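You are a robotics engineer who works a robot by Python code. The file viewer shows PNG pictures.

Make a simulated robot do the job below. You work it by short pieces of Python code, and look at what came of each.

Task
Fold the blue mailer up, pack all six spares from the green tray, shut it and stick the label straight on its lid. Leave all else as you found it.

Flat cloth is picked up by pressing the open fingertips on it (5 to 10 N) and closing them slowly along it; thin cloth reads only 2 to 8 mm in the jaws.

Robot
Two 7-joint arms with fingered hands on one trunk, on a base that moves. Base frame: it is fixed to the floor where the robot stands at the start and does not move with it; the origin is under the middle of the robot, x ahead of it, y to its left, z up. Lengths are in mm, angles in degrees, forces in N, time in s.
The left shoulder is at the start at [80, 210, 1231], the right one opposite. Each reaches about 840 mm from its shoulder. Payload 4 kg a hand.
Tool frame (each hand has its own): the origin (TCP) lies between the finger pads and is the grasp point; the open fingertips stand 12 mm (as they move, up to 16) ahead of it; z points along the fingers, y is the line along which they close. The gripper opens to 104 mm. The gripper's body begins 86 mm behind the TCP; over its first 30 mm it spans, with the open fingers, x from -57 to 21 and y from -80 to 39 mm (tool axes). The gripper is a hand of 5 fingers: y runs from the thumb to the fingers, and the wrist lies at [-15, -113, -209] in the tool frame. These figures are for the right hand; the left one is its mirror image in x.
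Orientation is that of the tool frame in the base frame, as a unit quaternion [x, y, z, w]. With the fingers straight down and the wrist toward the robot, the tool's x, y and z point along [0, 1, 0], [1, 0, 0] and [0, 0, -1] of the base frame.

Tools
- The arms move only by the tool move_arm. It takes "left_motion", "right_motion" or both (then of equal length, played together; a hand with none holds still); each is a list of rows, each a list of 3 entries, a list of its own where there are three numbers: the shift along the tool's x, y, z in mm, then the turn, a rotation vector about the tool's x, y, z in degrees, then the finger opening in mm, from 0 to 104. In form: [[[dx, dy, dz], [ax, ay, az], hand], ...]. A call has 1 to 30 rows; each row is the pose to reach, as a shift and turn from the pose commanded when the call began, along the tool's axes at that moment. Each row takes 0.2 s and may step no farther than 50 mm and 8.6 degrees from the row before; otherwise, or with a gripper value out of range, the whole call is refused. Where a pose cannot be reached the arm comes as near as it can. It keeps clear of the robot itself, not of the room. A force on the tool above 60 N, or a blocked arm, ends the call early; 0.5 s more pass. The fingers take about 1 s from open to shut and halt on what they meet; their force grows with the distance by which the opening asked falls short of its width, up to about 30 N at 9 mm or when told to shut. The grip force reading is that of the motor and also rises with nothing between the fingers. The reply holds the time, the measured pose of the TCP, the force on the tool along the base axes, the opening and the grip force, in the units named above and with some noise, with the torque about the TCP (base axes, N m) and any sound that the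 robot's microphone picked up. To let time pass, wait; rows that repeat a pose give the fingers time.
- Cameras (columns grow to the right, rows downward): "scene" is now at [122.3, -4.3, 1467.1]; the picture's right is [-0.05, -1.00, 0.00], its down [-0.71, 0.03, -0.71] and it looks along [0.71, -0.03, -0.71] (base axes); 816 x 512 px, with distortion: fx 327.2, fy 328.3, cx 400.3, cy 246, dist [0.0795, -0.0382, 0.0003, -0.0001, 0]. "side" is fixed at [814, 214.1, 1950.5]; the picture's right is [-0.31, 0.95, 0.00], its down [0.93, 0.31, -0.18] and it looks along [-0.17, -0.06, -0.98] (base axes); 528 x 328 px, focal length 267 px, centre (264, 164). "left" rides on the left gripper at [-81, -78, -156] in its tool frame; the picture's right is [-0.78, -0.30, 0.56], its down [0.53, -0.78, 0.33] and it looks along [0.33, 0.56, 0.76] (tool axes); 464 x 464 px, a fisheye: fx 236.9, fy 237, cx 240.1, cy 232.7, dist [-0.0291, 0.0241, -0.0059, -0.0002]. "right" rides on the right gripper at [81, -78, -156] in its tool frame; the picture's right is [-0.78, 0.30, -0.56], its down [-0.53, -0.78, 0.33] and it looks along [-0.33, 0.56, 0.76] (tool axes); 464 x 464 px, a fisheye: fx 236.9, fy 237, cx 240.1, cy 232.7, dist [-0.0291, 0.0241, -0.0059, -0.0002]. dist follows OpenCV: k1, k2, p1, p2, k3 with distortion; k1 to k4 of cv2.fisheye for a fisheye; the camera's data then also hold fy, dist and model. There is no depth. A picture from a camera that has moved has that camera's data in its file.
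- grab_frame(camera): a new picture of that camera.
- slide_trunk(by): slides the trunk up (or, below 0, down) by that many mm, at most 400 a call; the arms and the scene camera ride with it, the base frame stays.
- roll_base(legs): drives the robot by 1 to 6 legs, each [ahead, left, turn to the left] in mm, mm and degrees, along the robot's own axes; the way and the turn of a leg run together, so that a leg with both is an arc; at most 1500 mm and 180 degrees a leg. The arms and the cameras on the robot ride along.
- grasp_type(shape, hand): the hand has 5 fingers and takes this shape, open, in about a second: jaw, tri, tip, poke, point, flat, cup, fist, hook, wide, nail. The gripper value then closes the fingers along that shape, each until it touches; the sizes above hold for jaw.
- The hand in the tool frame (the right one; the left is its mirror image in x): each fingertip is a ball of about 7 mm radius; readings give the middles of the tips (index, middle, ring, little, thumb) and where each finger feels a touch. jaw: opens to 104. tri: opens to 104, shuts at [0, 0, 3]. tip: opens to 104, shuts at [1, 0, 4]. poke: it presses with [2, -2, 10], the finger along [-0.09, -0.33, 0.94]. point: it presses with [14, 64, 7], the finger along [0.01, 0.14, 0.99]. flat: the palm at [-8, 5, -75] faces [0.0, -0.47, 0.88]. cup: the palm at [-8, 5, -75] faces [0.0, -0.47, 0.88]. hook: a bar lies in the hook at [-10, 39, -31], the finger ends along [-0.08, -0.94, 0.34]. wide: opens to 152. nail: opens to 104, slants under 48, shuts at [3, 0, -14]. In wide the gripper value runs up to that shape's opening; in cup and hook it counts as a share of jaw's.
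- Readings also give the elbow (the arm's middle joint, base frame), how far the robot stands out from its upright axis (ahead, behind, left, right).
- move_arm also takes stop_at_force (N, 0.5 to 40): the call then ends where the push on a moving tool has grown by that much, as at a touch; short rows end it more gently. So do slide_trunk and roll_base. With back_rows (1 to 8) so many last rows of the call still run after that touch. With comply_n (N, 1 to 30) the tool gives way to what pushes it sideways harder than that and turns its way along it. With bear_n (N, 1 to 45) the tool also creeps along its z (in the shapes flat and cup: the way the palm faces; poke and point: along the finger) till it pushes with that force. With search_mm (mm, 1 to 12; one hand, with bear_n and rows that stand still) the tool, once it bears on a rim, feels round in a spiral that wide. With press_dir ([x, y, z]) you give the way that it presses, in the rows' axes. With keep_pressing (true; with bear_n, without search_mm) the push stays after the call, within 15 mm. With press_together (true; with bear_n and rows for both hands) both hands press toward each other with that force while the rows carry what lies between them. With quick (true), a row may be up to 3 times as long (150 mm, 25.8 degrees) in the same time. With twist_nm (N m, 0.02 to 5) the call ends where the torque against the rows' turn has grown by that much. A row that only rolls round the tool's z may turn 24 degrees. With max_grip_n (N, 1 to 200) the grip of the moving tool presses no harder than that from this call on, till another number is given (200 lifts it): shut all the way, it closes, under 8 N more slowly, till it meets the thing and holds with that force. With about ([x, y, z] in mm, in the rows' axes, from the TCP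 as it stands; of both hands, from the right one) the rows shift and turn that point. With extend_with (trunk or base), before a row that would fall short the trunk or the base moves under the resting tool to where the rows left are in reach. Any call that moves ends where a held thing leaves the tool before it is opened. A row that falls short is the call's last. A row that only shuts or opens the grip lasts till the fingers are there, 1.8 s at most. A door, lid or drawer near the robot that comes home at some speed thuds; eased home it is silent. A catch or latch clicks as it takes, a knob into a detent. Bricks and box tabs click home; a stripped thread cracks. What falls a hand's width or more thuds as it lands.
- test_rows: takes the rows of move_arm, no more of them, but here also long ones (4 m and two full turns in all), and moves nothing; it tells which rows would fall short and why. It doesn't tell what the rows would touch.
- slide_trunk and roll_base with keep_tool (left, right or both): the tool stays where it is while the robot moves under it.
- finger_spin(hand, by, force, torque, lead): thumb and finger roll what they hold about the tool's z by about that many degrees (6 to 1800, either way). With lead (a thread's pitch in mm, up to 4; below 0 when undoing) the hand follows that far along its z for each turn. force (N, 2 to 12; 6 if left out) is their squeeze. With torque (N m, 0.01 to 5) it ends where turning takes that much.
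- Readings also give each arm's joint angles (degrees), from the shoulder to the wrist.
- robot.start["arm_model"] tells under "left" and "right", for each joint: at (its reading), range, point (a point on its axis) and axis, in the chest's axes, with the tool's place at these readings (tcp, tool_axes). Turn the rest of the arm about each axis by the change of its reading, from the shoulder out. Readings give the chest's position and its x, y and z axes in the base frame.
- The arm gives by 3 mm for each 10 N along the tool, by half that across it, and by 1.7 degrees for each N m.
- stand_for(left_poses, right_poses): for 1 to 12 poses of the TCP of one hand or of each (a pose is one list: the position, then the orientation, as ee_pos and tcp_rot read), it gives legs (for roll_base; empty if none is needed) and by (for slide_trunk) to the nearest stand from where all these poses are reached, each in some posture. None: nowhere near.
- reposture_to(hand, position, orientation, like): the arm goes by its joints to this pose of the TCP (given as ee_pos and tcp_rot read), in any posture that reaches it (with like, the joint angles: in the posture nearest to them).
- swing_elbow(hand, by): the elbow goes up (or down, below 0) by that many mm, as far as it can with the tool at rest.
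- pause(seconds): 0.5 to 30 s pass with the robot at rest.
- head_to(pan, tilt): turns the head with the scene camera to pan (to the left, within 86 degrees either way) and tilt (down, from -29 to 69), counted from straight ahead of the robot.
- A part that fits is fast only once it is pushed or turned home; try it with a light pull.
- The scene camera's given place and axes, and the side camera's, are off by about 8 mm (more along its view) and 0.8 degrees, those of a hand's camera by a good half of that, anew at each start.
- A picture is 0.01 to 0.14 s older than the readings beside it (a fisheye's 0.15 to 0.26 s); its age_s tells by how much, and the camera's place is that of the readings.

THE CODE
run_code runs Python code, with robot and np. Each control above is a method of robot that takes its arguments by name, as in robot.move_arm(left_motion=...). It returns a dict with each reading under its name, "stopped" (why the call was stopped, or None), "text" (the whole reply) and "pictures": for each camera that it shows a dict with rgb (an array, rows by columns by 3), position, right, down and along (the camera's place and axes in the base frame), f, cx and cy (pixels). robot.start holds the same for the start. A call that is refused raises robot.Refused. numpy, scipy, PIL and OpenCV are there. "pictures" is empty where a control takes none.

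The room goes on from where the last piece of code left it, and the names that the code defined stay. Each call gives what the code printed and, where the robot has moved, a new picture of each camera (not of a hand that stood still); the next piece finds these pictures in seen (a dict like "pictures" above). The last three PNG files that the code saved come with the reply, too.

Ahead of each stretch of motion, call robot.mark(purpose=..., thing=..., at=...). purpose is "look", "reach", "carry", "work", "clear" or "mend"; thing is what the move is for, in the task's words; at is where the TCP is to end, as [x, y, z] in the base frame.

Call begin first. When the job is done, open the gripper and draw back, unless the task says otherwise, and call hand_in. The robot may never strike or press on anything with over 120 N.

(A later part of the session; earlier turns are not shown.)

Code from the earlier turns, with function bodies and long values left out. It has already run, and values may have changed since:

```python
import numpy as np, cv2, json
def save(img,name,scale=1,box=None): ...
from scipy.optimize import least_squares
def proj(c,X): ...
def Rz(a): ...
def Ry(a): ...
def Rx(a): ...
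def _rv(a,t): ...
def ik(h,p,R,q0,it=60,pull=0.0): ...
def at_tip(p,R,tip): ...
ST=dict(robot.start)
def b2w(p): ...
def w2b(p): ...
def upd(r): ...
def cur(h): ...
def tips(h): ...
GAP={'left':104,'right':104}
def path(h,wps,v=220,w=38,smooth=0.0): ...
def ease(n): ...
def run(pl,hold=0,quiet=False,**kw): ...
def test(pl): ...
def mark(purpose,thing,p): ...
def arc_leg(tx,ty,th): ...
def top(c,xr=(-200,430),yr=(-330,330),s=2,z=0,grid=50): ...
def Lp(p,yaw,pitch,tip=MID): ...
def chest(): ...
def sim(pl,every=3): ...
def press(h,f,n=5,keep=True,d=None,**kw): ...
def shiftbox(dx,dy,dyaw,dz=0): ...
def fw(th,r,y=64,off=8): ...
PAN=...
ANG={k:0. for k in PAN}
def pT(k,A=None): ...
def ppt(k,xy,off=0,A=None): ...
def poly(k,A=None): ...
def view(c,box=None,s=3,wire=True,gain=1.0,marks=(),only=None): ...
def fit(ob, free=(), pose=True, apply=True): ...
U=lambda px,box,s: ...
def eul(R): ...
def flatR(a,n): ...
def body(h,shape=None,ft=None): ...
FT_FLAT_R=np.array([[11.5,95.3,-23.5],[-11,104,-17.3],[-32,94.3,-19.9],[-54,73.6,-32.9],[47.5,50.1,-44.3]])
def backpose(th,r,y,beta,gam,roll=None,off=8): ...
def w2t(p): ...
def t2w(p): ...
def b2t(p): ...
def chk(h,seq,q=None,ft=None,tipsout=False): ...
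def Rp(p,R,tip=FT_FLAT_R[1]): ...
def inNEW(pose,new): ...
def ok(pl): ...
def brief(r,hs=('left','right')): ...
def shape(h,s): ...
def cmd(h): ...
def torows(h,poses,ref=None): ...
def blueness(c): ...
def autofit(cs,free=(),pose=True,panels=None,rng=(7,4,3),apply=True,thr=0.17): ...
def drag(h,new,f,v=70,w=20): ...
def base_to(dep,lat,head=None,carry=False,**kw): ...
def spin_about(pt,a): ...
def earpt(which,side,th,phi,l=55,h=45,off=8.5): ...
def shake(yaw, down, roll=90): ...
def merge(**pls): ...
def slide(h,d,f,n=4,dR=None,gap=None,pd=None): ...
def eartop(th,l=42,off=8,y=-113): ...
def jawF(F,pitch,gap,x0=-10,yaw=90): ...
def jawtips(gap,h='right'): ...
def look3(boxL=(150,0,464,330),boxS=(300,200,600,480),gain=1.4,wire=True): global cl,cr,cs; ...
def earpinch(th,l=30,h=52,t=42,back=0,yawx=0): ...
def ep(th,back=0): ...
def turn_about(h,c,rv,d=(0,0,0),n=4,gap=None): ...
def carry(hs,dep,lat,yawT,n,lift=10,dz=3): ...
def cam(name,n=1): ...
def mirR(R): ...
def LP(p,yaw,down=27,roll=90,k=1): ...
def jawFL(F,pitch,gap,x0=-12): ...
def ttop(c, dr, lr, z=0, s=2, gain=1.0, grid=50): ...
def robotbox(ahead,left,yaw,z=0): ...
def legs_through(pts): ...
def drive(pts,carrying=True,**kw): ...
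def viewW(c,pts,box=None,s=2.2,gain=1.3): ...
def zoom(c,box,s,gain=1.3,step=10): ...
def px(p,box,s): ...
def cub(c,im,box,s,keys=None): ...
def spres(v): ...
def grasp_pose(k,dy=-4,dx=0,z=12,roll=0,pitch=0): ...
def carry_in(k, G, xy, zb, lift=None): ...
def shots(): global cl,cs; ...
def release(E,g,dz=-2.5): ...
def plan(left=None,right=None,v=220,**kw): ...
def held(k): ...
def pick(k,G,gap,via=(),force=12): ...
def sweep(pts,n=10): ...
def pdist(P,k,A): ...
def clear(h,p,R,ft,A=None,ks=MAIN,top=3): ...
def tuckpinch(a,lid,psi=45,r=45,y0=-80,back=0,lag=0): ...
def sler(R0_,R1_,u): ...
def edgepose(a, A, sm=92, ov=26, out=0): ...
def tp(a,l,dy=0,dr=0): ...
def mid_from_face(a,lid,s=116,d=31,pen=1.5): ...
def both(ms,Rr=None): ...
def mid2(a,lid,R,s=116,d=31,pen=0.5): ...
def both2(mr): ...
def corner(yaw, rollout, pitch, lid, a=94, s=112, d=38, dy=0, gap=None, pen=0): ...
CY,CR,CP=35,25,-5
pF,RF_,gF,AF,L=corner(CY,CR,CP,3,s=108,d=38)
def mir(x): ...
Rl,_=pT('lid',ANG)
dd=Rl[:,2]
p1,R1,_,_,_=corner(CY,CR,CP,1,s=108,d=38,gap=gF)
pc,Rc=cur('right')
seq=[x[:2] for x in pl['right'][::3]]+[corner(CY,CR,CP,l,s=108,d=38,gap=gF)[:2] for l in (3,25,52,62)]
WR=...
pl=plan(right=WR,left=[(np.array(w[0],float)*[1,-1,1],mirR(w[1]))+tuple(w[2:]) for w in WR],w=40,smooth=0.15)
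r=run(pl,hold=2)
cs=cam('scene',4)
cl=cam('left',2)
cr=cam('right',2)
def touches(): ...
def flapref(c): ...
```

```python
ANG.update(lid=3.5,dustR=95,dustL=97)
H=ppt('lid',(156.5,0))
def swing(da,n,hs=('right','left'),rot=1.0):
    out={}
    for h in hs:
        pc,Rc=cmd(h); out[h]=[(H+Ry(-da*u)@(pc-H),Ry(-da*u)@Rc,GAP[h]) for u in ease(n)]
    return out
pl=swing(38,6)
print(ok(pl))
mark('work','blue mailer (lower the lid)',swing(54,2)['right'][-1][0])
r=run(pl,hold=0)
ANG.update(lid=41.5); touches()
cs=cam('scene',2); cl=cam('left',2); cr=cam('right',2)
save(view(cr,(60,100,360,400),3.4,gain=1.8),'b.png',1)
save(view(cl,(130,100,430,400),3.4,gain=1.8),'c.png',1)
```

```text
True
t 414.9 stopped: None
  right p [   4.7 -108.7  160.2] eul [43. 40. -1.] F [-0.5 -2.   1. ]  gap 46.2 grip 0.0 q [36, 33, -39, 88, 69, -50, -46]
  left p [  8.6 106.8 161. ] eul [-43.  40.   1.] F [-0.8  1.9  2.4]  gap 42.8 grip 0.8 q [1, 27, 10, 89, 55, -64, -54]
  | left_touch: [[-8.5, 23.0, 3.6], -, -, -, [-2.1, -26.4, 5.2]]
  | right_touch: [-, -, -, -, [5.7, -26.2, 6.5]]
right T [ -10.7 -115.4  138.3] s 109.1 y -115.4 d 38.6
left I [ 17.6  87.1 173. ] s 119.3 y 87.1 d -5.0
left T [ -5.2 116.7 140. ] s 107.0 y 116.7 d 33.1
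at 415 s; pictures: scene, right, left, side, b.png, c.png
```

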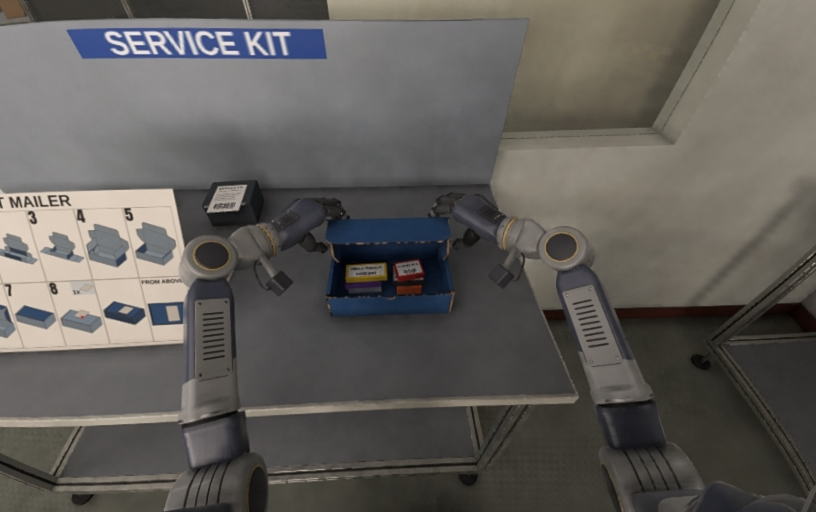

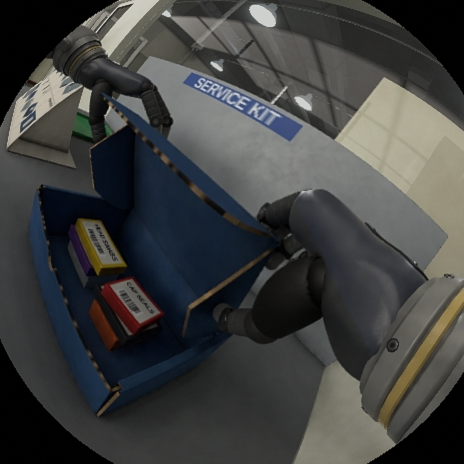

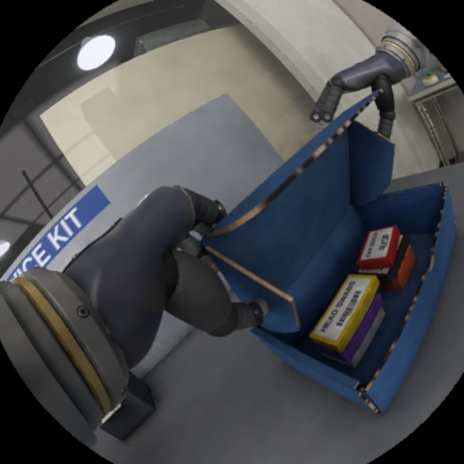

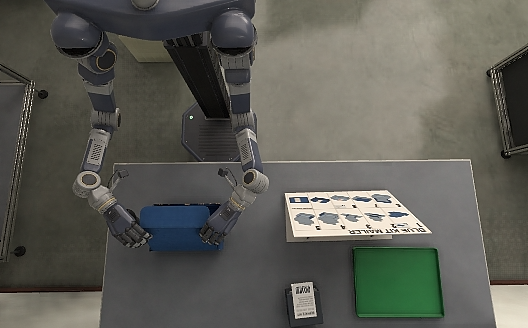

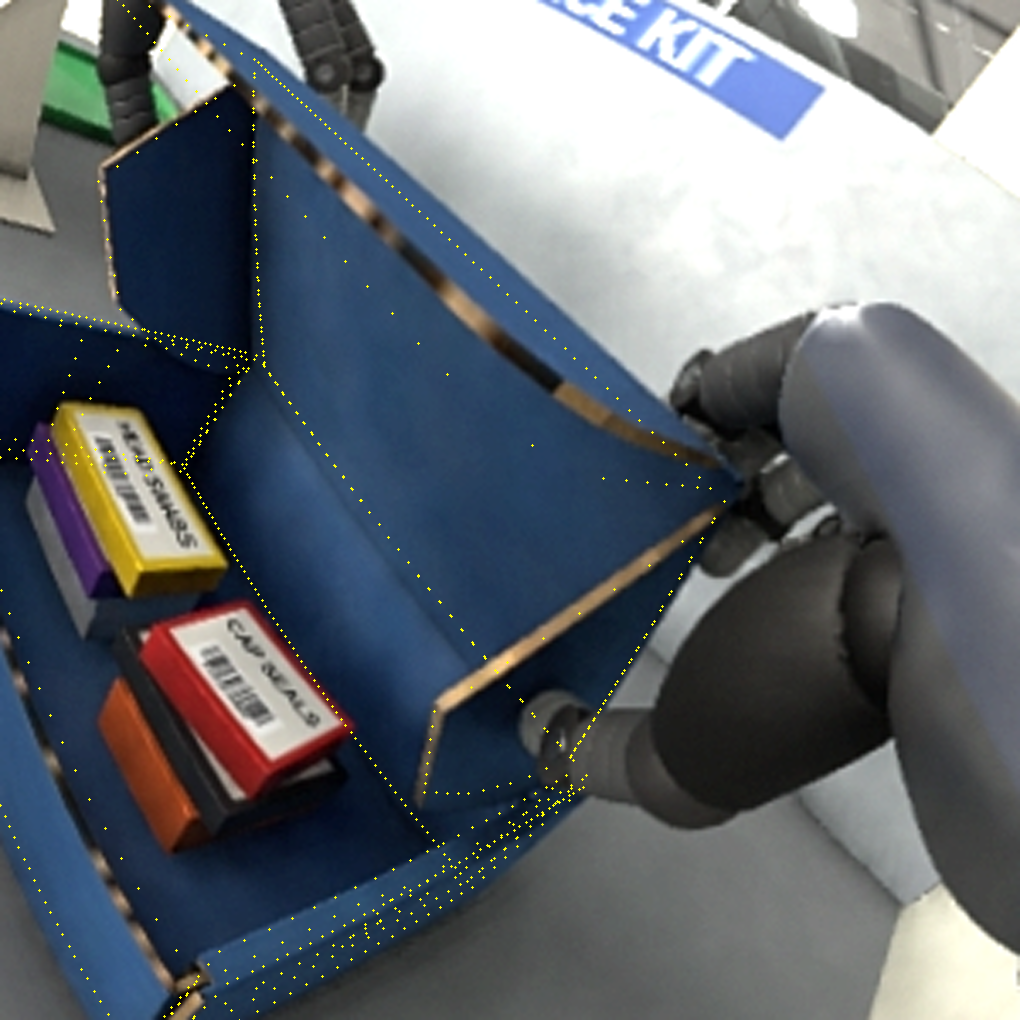

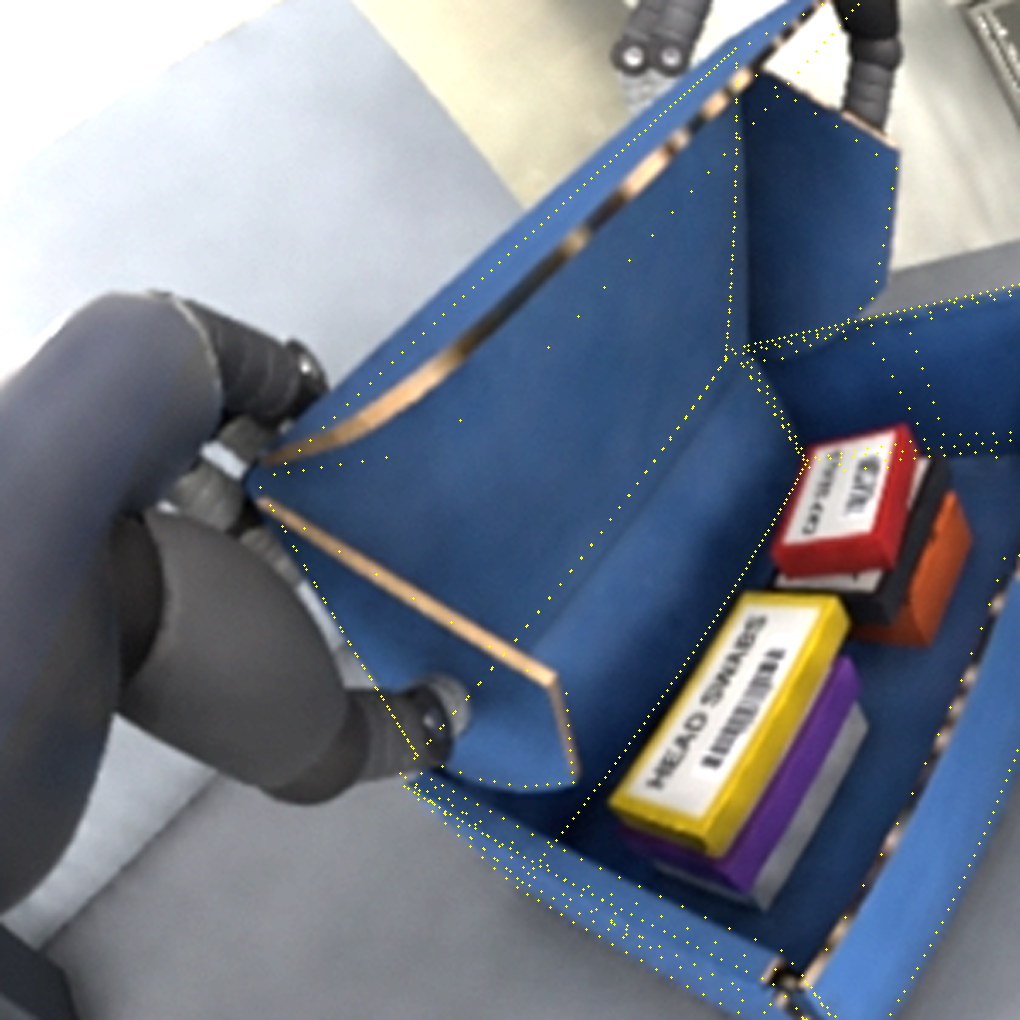

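```python
pl=swing(16.5,3)
r=run(pl,hold=2)
ANG.update(lid=58); touches()
cs=cam('scene',3); cl=cam('left',2); cr=cam('right',2)
save(view(cs,(290,190,490,350),5,gain=1.4),'a.png',1)
save(view(cr,(0,100,300,430),3.2,gain=1.8),'b.png',1)
save(view(cl,(164,100,464,430),3.2,gain=1.8),'c.png',1)
```

```text
t 416.1 stopped: None
  right p [ -14.6 -108.8  133.2] eul [ 55.  51. -19.] F [-1.  -1.6  0.4] ('meanF', array([-1.3, -1.9,  0.6])) gap 43.6 grip 0.0 q [39, 19, -37, 88, 86, -44, -82]
  left p [-13.8 107.6 134.7] eul [-55.  50.  19.] F [-0.1  1.5  2.3] ('meanF', array([-0.9,  2.1,  2. ])) gap 42.8 grip 0.7 q [0, 15, 11, 90, 74, -53, -82]
  | left_touch: [[-8.7, 22.3, 4.5], -, -, -, [-2.3, -25.9, 5.2]]
  | right_touch: [-, -, -, -, [5.6, -27.8, 5.3]]
right T [ -24.6 -116.9  107.4] s 108.6 y -116.9 d 39.2
left I [ -8.2  87.5 147.4] s 118.8 y 87.5 d -2.8
left T [-21.1 117.3 111.1] s 108.0 y 117.3 d 34.1
at 416 s; pictures: scene, right, left, side, a.png, b.png, c.png
```

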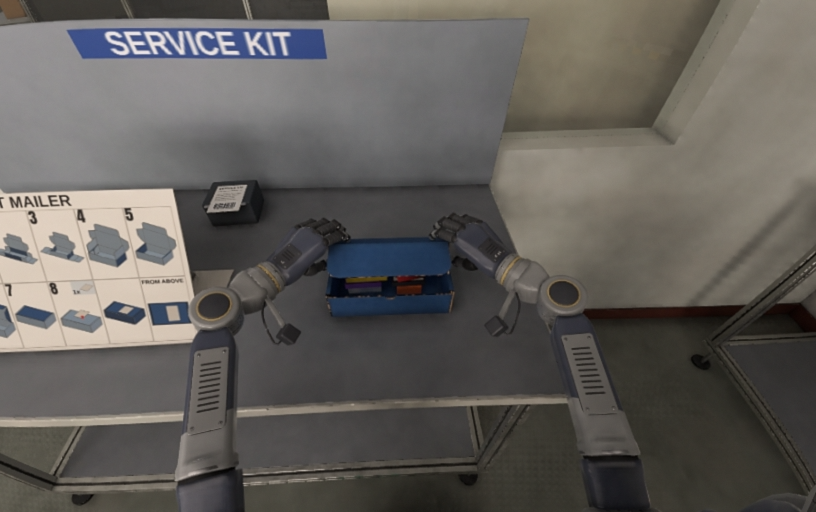

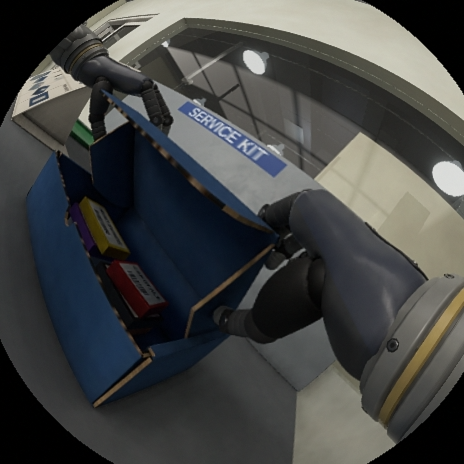

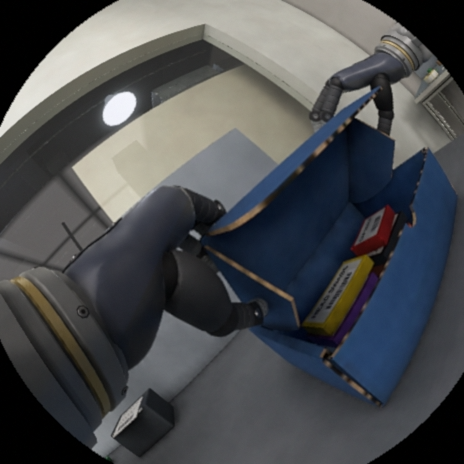

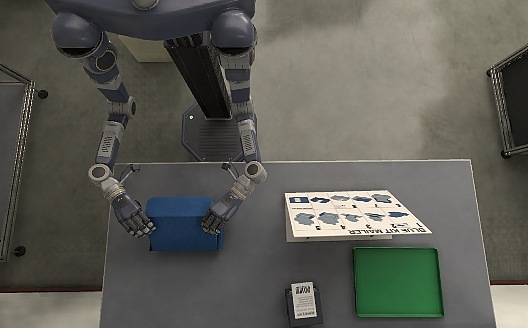

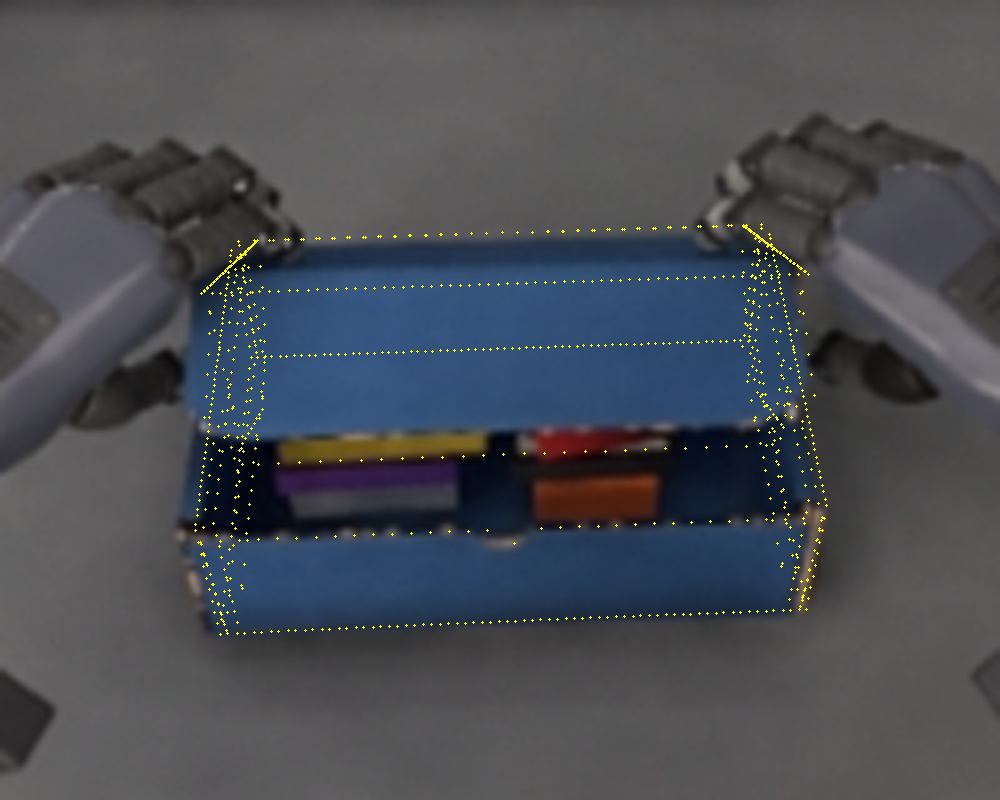

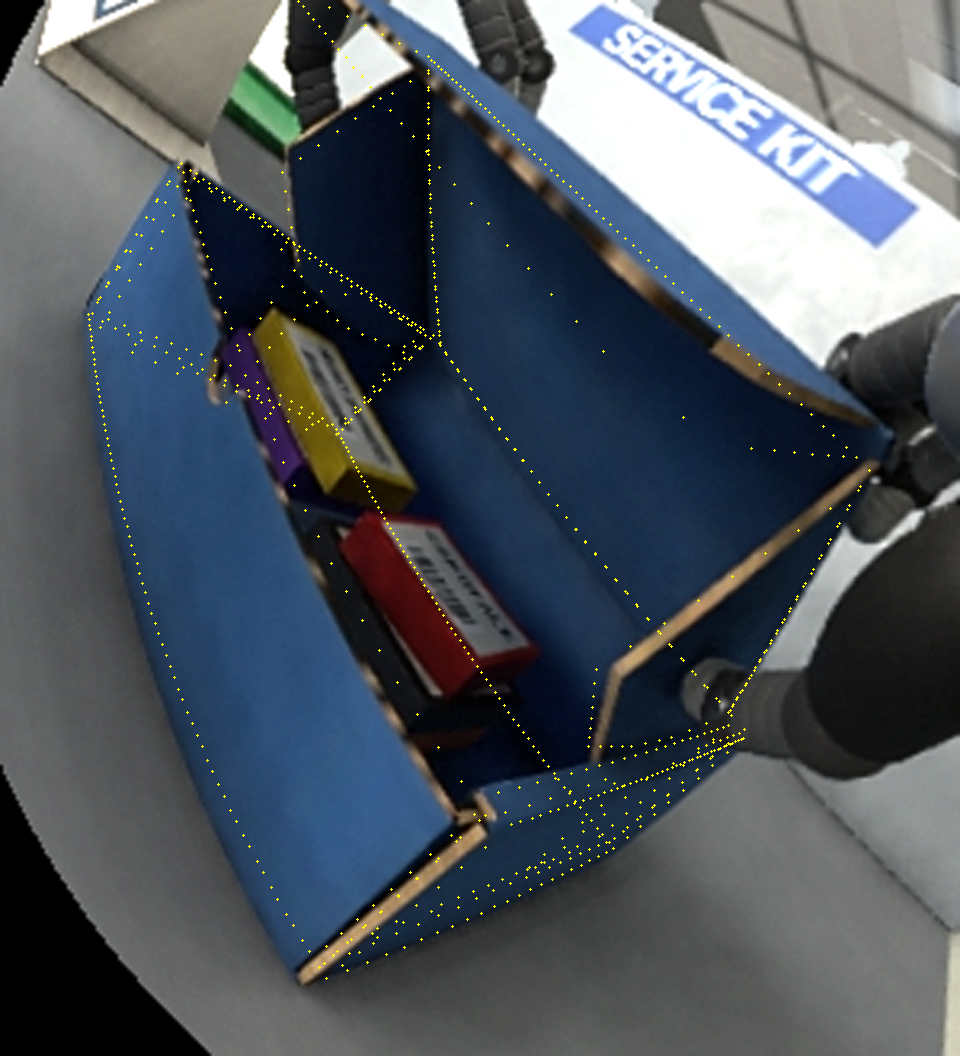

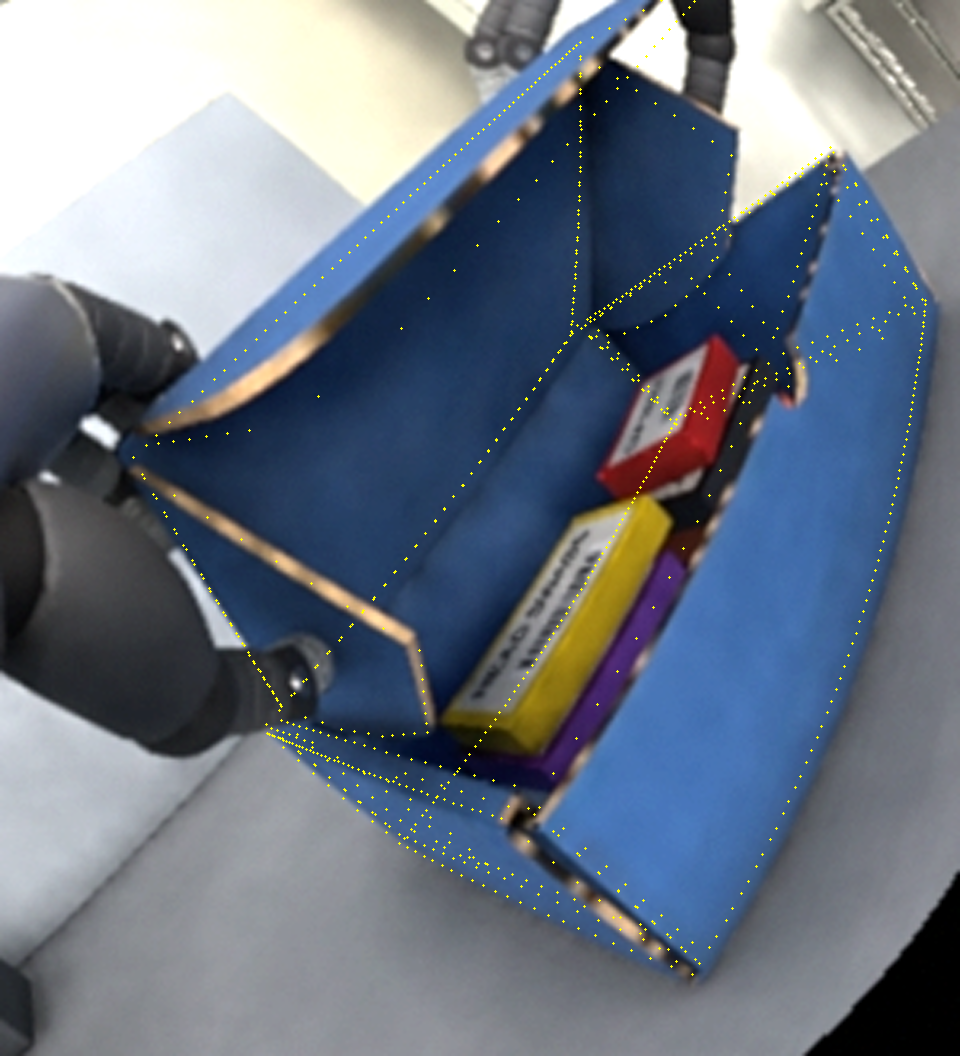

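```python
def fitpts(obs,free,pose=(0,0,0),apply=False,w0=.02):
    # obs: (cam, pixel, panel, [xy0, xy1] edge or single xy)
    def res(v):
        A=dict(ANG); A.update(zip(free,v[3:])); o=[]
        for c,u,k,e,*off in obs:
            off=off[0] if off else 0
            E=np.atleast_2d(np.array(e,float)); E=E if len(E)==1 else np.linspace(E[0],E[1],60)
            P=np.array([Rz(v[2]*pose[2])@ppt(k,x,off,A)+[v[0]*pose[0],v[1]*pose[1],0] for x in E]); U=proj(c,np.array([b2w(p) for p in P]))
            if len(E)==1: o+=list(U[0]-u)
            else:
                i=min(np.linalg.norm(U-u,axis=1).argmin(),58); t=U[i+1]-U[i]; t/=np.linalg.norm(t); o.append(t[0]*(u[1]-U[i][1])-t[1]*(u[0]-U[i][0]))
        return np.r_[o,(v-v0)*w0]
    v0=np.r_[0,0,0,[ANG[k] for k in free]].astype(float); s=least_squares(res,v0,loss='soft_l1',f_scale=1.5)
    print('fit',s.x[:3].round(1),dict(zip(free,s.x[3:].round(1).tolist())),'res',s.fun[:-len(v0)].round(1))
    if apply: shiftbox(*(s.x[:3]*pose)); ANG.update(zip(free,map(float,s.x[3:])))
    return s.x
bR=(0,100,300,430); bL=(164,100,464,430); bS=(290,190,490,350)
P_=lambda p,b,s:np.array(px(p,b,s),float)
TIP=[(385,-92),(385,92)]
obs=[(cr,P_(p,bR,3.2),'tuck',TIP) for p in [(545,180),(620,258),(660,295)]]+[(cr,P_((870,420),bR,3.2),'tuck',(316,-112)),(cr,P_((617,668),bR,3.2),'dustR',(287,-182)),(cr,P_((875,465),bR,3.2),'dustR',(309,-117))]
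obs+=[(cl,P_(p,bL,3.2),'tuck',TIP) for p in [(500,160),(435,220),(330,325)]]+[(cl,P_((140,430),bL,3.2),'tuck',(316,112)),(cl,P_((412,638),bL,3.2),'dustL',(287,182)),(cl,P_((133,468),bL,3.2),'dustL',(309,117))]
obs+=[(cs,P_(p,bS,5),'tuck',TIP) for p in [(350,435),(700,427)]]+[(cs,P_((500,262),bS,5),'lid',[(315,-116),(315,116)],-1.5)]
FT_=[(-156.5,-120),(-156.5,120)]; print(PAN['front'])
obs+=[(cs,P_(p,bS,5),'front',FT_) for p in [(270,537),(700,524)]]+[(cr,P_(p,bR,3.2),'front',FT_) for p in [(318,575),(392,718),(455,820)]]+[(cl,P_(p,bL,3.2),'front',FT_) for p in [(728,497),(633,675),(583,760)]]
fitpts(obs,('lid','tuck','dustR','dustL','front','back'))
fitpts(obs,('lid','tuck','dustR','dustL','front','back'),pose=(1,1,1))
```

```text
('base', (-81, 0), (0, 1, 0), [(-81, -125), (-81, 125), (-156, 125), (-156, 11), (-145, 0), (-156, -11), (-156, -125)])
fit [0. 0. 0.] {'lid': 54.1, 'tuck': 50.2, 'dustR': 91.9, 'dustL': 96.8, 'front': 80.4, 'back': 88.0} res [ 4.1  3.2  3.8 -0.3  7.4  0.2 -0.1 -1.4  3.1 -5.5 -5.1 -6.  -2.4  0.3 -1.9 -0.8 -0.4 -1.6  1.9  0.9  1.7  2.9  2.1  0.1 -1.2 -2.  -0.4  1.1  0.7]
fit [31.9 -1.  -0.8] {'lid': 16.5, 'tuck': 55.5, 'dustR': 89.8, 'dustL': 95.4, 'front': 62.6, 'back': 120.5} res [ 3.8  2.8  3.3 -0.   6.5 -0.3  0.2 -1.5  2.6 -5.7 -5.3 -6.1 -3.   0.5 -3.  -1.1 -0.6 -1.3  1.4  1.2  1.5  0.6  0.7  0.8  0.1 -0.4 -0.7  0.2 -0.5]
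at 416 s; pictures: none, as the robot has not moved
```

```python
ANG.update(lid=55.5,back=87.5,tuck=51,front=82,dustR=90,dustL=90)
H=ppt('lid',(156.5,0)); print(H,ppt('lid',(315,0)),ppt('tuck',(385,0)),ppt('front',(-156,50)))
_body0=globals().get('_body0',body)
def body(h,shape=None,ft=None):
    B=_body0(h,shape,ft); ft=np.array(ST[h+'_fingertips'] if ft is None else ft,float); sg=1 if h=='right' else -1
    if ft[4][1]<0:
        a=np.array([sg*10,-25,-85.]); b=np.array([sg*4,ft[4][1]-6,-45.])
        for t in (0,.5,1): B.append((a*(1-t)+b*t,19-3*t,'thumbbase'))
    return B
pc,Rc=cmd('right'); print('z_tool',Rc[:,2].round(2),'y_tool',Rc[:,1].round(2))
RT=Ry(8)@Rc; GT=88
def thumbpose(T,R=RT,g=GT): return (np.array(T,float)-R@jawtips(g)[4],R,g)
def ontuck(a,r_,lid=None,y=-5,pen=0): return ppt('tuck',(315+r_,y),-(8.5-pen),dict(ANG,tuck=a,lid=ANG['lid'] if lid is None else lid))
T0=pc+Rc@jawtips(45.5)[4]; print(T0)
Ts=ontuck(51,57)
WRt=[thumbpose(T0+[-12,-20,14],Rc,56),thumbpose((-78,-145,176),sler(Rc,RT,.6),76),thumbpose(Ts+[2,-75,26]),thumbpose(Ts+[0,-8,14])+(160,),thumbpose(Ts+[0,0,2])+(80,)]+[thumbpose(ontuck(a,r_,pen=pe))+(70,) for a,r_,pe in ((66,57,0),(80,56,.5),(92,55,1),(103,54,1.5))]
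pR=plan(right=WRt,v=200,smooth=0.12)['right']
for i,(p,R,g) in enumerate(pR):
    T=p+R@jawtips(g)[4]; K=ppt('lid',(315,0)); v=T-K; aa=np.degrees(np.arctan2(-v[2],-v[0])+np.arcsin(8.5/np.hypot(v[0],v[2])))+37 if abs(T[1])<100 else 0
    print(i,T.round(0),round(g),round(max(aa,51)),clear('right',p,R,jawtips(g),dict(ANG,tuck=max(aa,51)),top=3))
pl_,Rl_=cmd('left'); IT=np.array([-6.5,29,3.5]); I0=pl_+Rl_@IT; print('I0',I0)
pL=[]
for u in ease(8):
    R=Rx(28*u)@Rl_; pL.append((I0+[0,5*u,0]-R@IT,R,GAP['left']))
print((pL[-1][0]+jawtips(45,'left')@pL[-1][1].T).round(0),clear('left',*pL[-1][:2],jawtips(45,'left'),top=4))
pl=merge(right=(pR,0),left=(pL,0)); print(ok(pl))
for h in pl: p,R,g=pl[h][-1]; sg=1 if h=='right' else -1; print(h,'cam',(p+R@np.array([sg*86,-86,-168.])).round(0),'wr',(p+R@np.array([-sg*15,-113,-209.])).round(0),(p+jawtips(g,h)@R.T).round(0).tolist())
```

```text
[84.3  0.  75.4] [-42.3   0.  170.8] [-110.2    0.   153.9] [-91.4  50.   74.3]
z_tool [ 0.7  0.4 -0.6] y_tool [0.4 0.5 0.8]
[ -23.6 -123.4  107.7]
0 [ -33. -136.  118.] 53 51 [(8, 'lid', 'index'), (10, 'dustR', 'thumb'), (11, 'tuck', 'index')]
1 [ -51. -144.  141.] 63 51 [(18, 'dustR', 'thumb'), (24, 'lid', 'index'), (24, 'tuck', 'index')]
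2 [ -73. -141.  168.] 74 51 [(19, 'tuck', 'thumb'), (29, 'lid', 'thumb'), (32, 'dustR', 'thumb')]
3 [ -87. -116.  183.] 81 51 [(12, 'tuck', 'thumb'), (35, 'lid', 'thumb'), (41, 'dustR', 'thumb')]
4 [-96. -83. 188.] 88 51 [(19, 'tuck', 'thumb'), (46, 'lid', 'thumb'), (60, 'dustR', 'thumb')]
5 [-99. -51. 186.] 88 51 [(18, 'tuck', 'thumb'), (48, 'lid', 'thumb'), (80, 'dustR', 'thumb')]
6 [-99. -23. 180.] 88 51 [(12, 'tuck', 'thumb'), (47, 'lid', 'thumb'), (96, 'front', 'thumb')]
7 [-99.  -8. 170.] 88 51 [(2, 'tuck', 'thumb'), (47, 'lid', 'thumb'), (85, 'front', 'thumb')]
8 [-97.  -5. 157.] 88 60 [(-2, 'tuck', 'thumb'), (46, 'lid', 'thumb'), (72, 'front', 'thumb')]
9 [-92.  -5. 145.] 88 73 [(-2, 'tuck', 'thumb'), (37, 'lid', 'index'), (60, 'front', 'thumb')]
10 [-84.  -5. 134.] 88 87 [(-2, 'tuck', 'thumb'), (26, 'lid', 'index'), (50, 'front', 'thumb')]
11 [-76.  -5. 128.] 88 98 [(-2, 'tuck', 'thumb'), (22, 'lid', 'index'), (45, 'front', 'thumb')]
12 [-71.  -5. 124.] 88 105 [(-2, 'tuck', 'thumb'), (21, 'lid', 'index'), (44, 'front', 'thumb')]
I0 [ -4.8  85.7 153. ]
[[ -4.  91. 153.]
 [  7. 100. 162.]
 [ 15. 109. 174.]
 [ 15. 118. 193.]
 [-23. 143. 131.]] [(0, 'lid', 'index'), (7, 'tuck', 'index'), (16, 'dustL', 'thumb'), (49, 'outL', 'thumb')]
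True
right cam [-244.  -30.  208.] wr [-214. -136.  228.] [[-26.0, 53.0, 197.0], [-14.0, 41.0, 198.0], [-5.0, 28.0, 203.0], [-7.0, 8.0, 216.0], [-71.0, -5.0, 124.0]]
left cam [-214.  156.  187.] wr [-186.  238.  258.] [[-4.0, 90.0, 154.0], [7.0, 100.0, 162.0], [15.0, 108.0, 174.0], [15.0, 118.0, 193.0], [-23.0, 144.0, 131.0]]
at 416 s; pictures: scene, side
```

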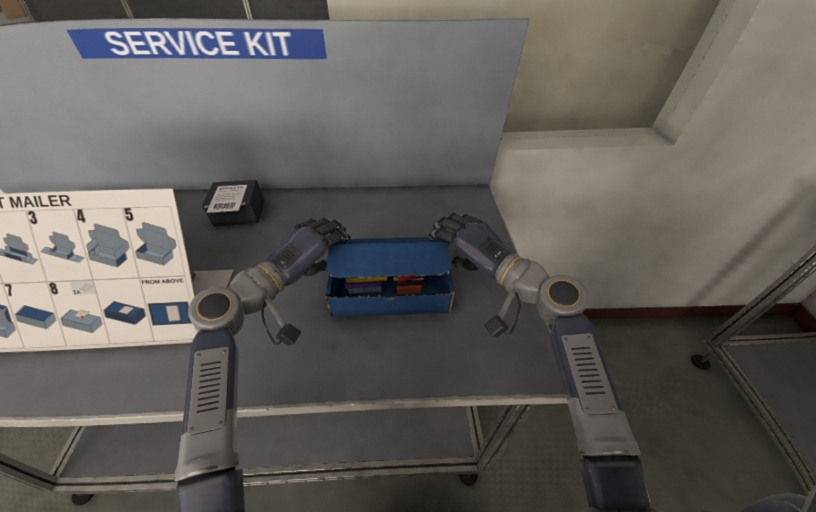

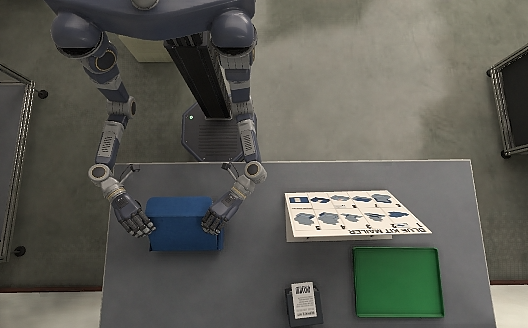

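```python
mark('work','blue mailer (fold the tuck flap under)',pl['right'][-1][0])
r=run(pl,hold=2)
ANG.update(tuck=102); touches()
cs=cam('scene',3); cl=cam('left',2); cr=cam('right',2)
save(view(cs,(290,190,490,350),5,gain=1.4),'a.png',1)
save(view(cr,(0,100,300,430),3.2,gain=1.8),'b.png',1)
save(view(cl,(164,100,464,430),3.2,gain=1.8),'c.png',1)
print(tips('right').round(0),tips('left').round(0))
```

```text
t 417.6 stopped: stopped in row 6 (left hand): the held thing left the tool; the commanded pose is now the measured one
  right p [-70.1 -80.1 221.5] eul [ 49.  46. -11.] F [0.3 0.5 0.5]  gap 87.9 grip 0.1 q [40, 22, -41, 110, 60, -52, -41]
  left p [-12.3 110.3 140.8] eul [-63.  37.  29.] F [ 1.  -0.4  1.3]  gap 45.8 grip 0.1 q [0, 18, 8, 96, 56, -58, -76]
  | left_touch: [[-10.0, 27.4, 4.2], -, -, -, -]
  | stopped in row 6 (left hand): the held thing left the tool; the commanded pose is now the measured one
left I [ -5.9  83.2 150.4] s 117.1 y 83.2 d -5.6
[[ -48.  -46.  255.]
 [ -37.  -60.  257.]
 [ -30.  -73.  262.]
 [ -30.  -93.  271.]
 [ -91. -106.  183.]] [[ -2.  83. 153.]
 [  8.  95. 160.]
 [ 17. 108. 170.]
 [ 19. 119. 184.]
 [-21. 131. 119.]]
at 418 s; pictures: scene, right, left, side, a.png, b.png, c.png
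```

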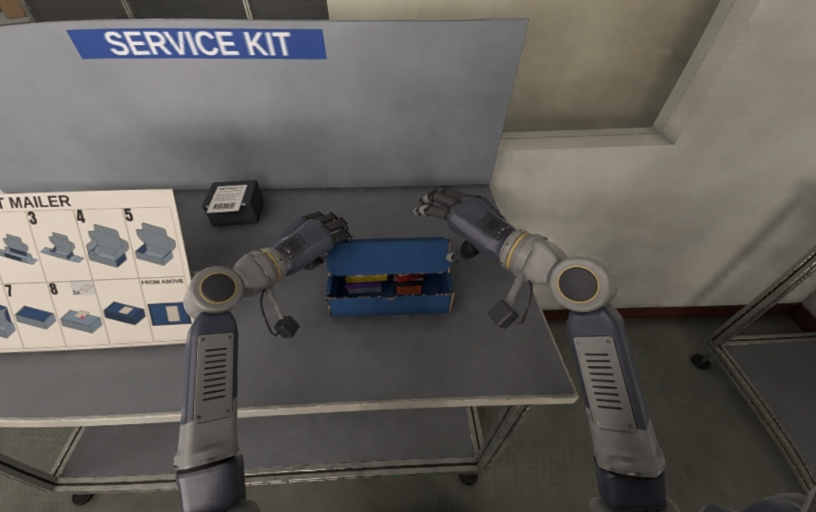

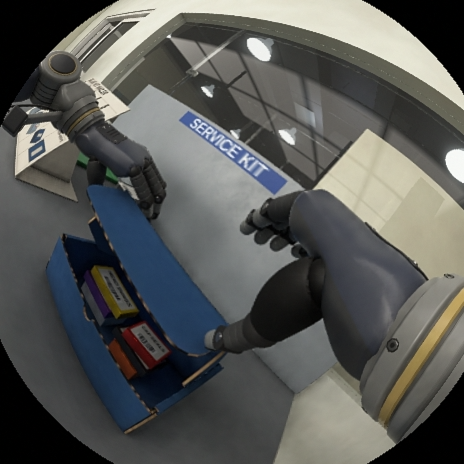

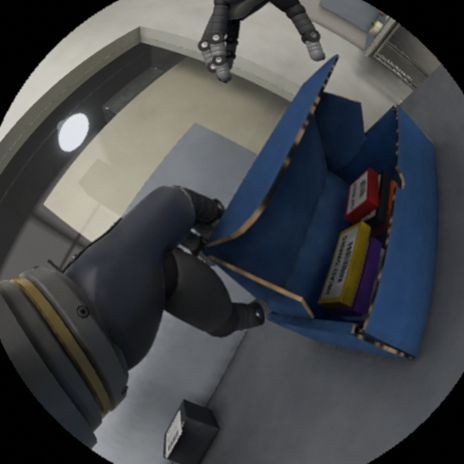

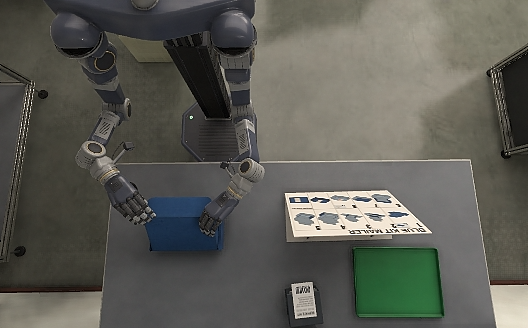

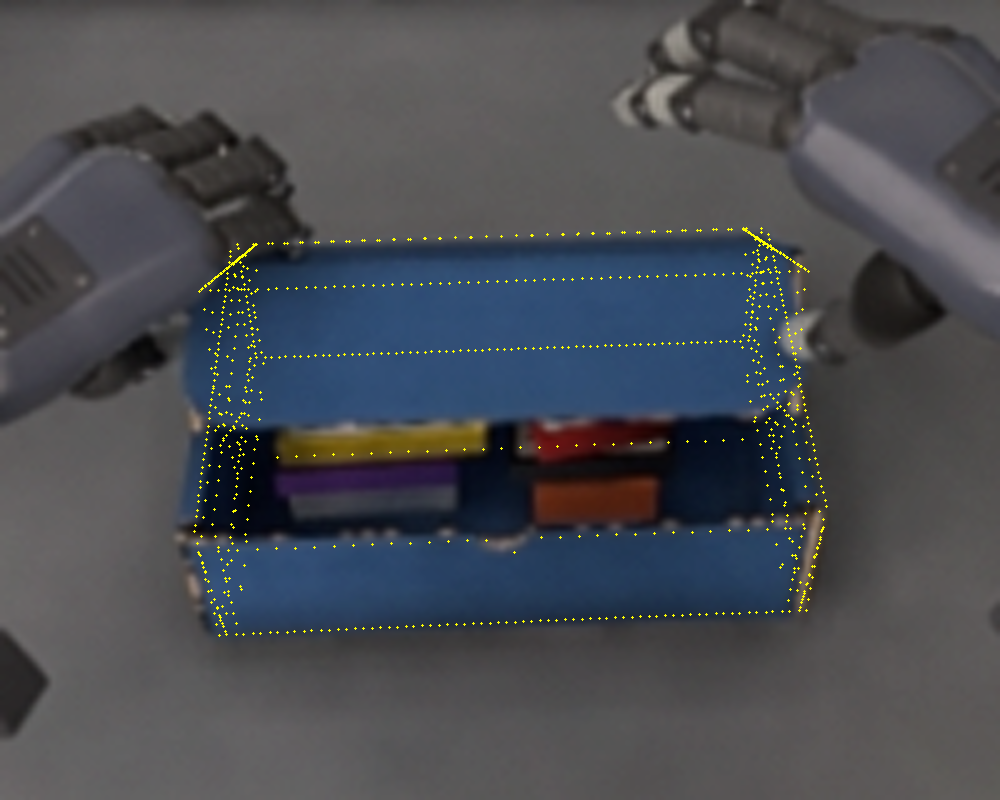

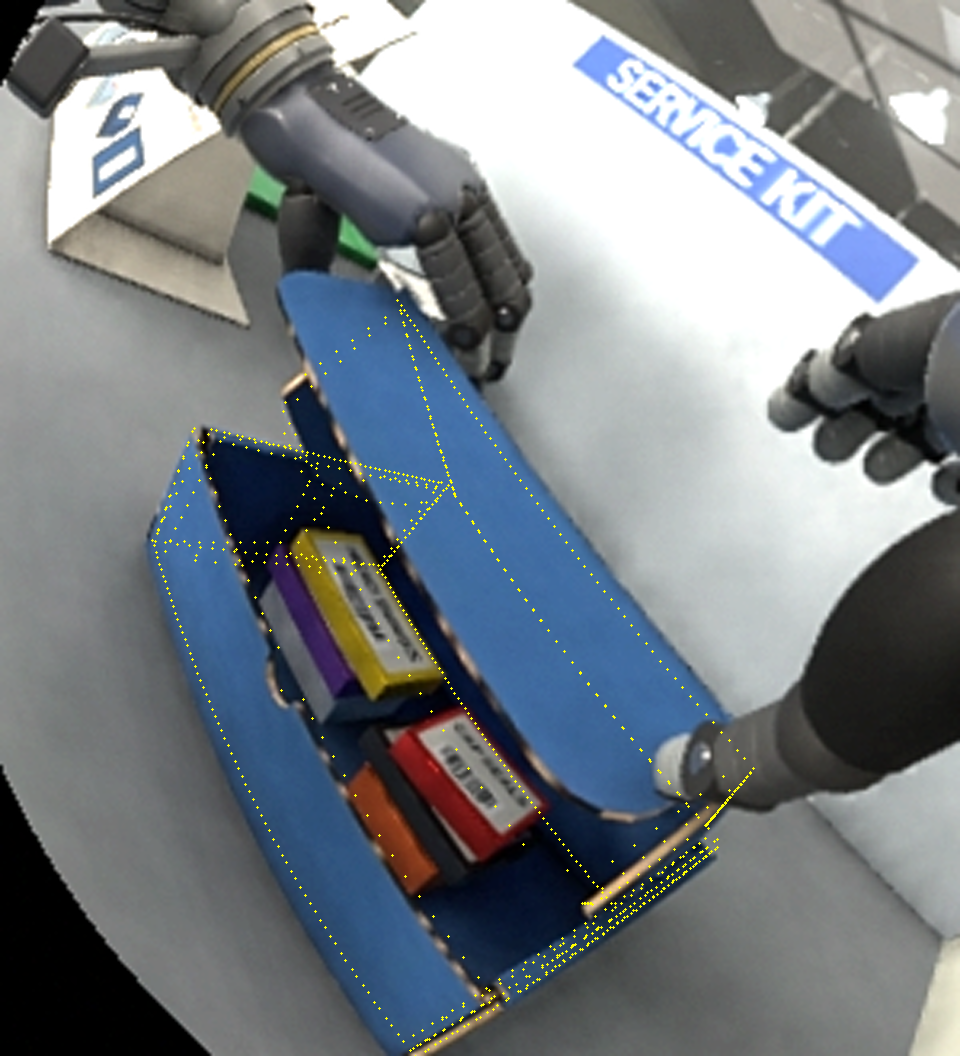

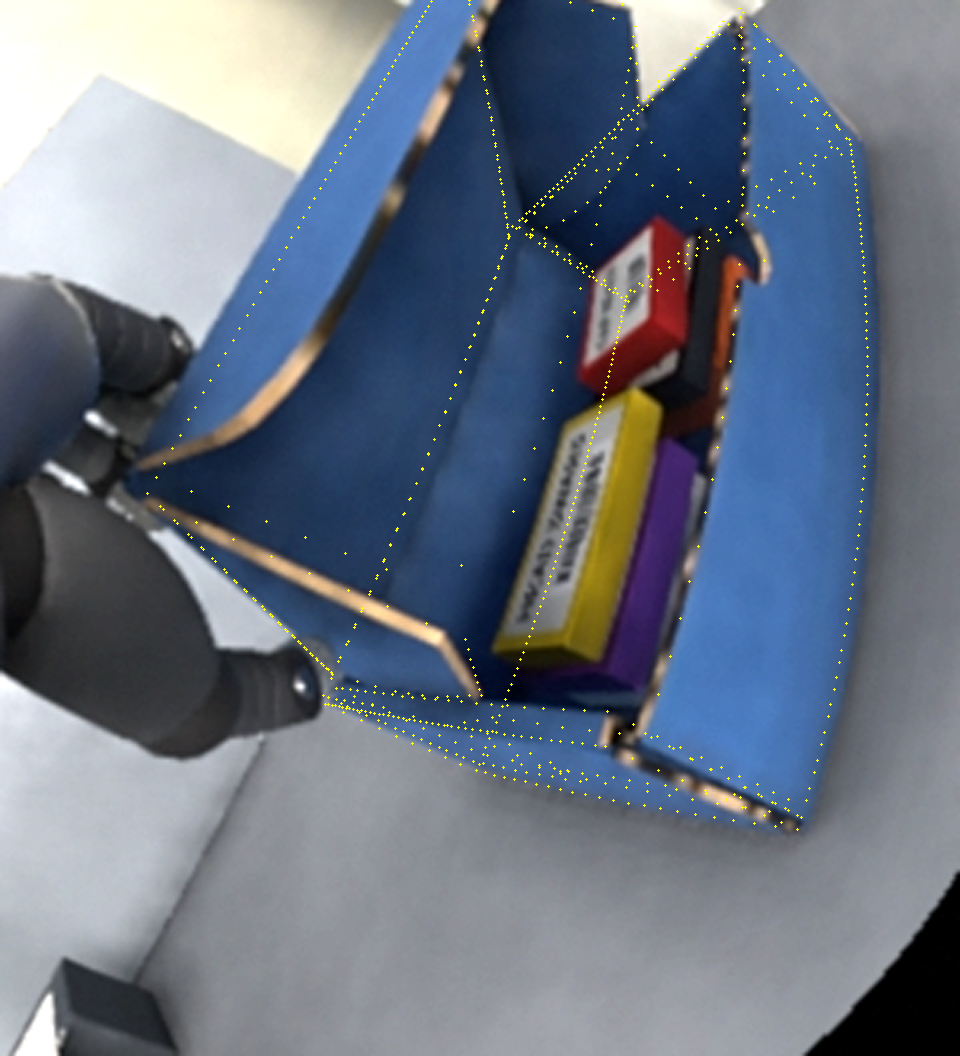

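```python
ANG.update(tuck=51,lid=54)
GAP['left']=45.5; GAP['right']=88.
Ts=ontuck(51,57)
WRt=[thumbpose(Ts+[1,-60,22]),thumbpose(Ts+[0,-8,13])+(160,),thumbpose(Ts+[0,0,2])+(80,)]+[thumbpose(ontuck(a,r_,lid=l,pen=pe))+(70,) for a,r_,pe,l in ((66,57,0,54.5),(80,56,.5,55),(92,55,1,55.5),(102,54,1.5,56))]
pR=plan(right=WRt,v=180,smooth=0.12)['right']
pn,Rn=cur('left'); I1=pn+Rn@IT; Rend=Rx(28)@Rl_; print(I1)
pL=[]
for u in ease(7):
    R=sler(Rn,Rend,u); I=H+Ry(-2*u)@(I1-H)+[0,4*u,0]; pL.append((I-R@IT,R,45.5))
pl=merge(right=(pR,0),left=(pL,0)); print(ok(pl),[(p+R@jawtips(g)[4]).round(0).tolist() for p,R,g in pR])
r=run(pl,hold=2)
ANG.update(tuck=101,lid=56); touches()
cs=cam('scene',3); cl=cam('left',2); cr=cam('right',2)
save(view(cs,(290,190,490,350),5,gain=1.4),'a.png',1)
save(view(cr,(0,100,300,430),3.2,gain=1.8),'b.png',1)
save(view(cl,(164,50,464,380),3.2,gain=1.8),'c.png',1)
print(tips('right').round(0),tips('left').round(0))
```

```text
[ -3.5  84.6 153.2]
True [[-94.0, -91.0, 186.0], [-96.0, -64.0, 190.0], [-97.0, -35.0, 187.0], [-97.0, -13.0, 180.0], [-97.0, -6.0, 169.0], [-95.0, -5.0, 156.0], [-90.0, -5.0, 145.0], [-83.0, -5.0, 134.0], [-76.0, -5.0, 127.0], [-72.0, -5.0, 123.0]]
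t 420.9 stopped: None
  right p [-48.5  19.4 161.7] eul [ 48.  45. -10.] F [-3.3  0.2  1.8] ('meanF', array([-3.3,  0.1,  2.3])) gap 87.4 grip 0.2 q [25, 20, -46, 100, 44, -34, -33]
  left p [-14.7 118.  142.6] eul [-66.  26.  36.] F [-0.2 -0.3  0.3] ('meanF', array([-0.1,  0.1,  0.3])) gap 46.2 grip 0.0 q [0, 20, 5, 99, 43, -63, -74]
  | right_touch: [-, -, -, -, [-5.6, -56.0, 9.4]]
right T [-65.4 -10.3 116. ] s 144.5 y -10.3 d 56.4
[[-26.  53. 195.]
 [-15.  40. 197.]
 [ -7.  26. 202.]
 [ -8.   7. 211.]
 [-71.  -7. 123.]] [[ -4.  89. 150.]
 [  6.  99. 158.]
 [ 15. 110. 171.]
 [ 16. 117. 187.]
 [-24. 143. 125.]]
at 421 s; pictures: scene, right, left, side, a.png, b.png, c.png
```

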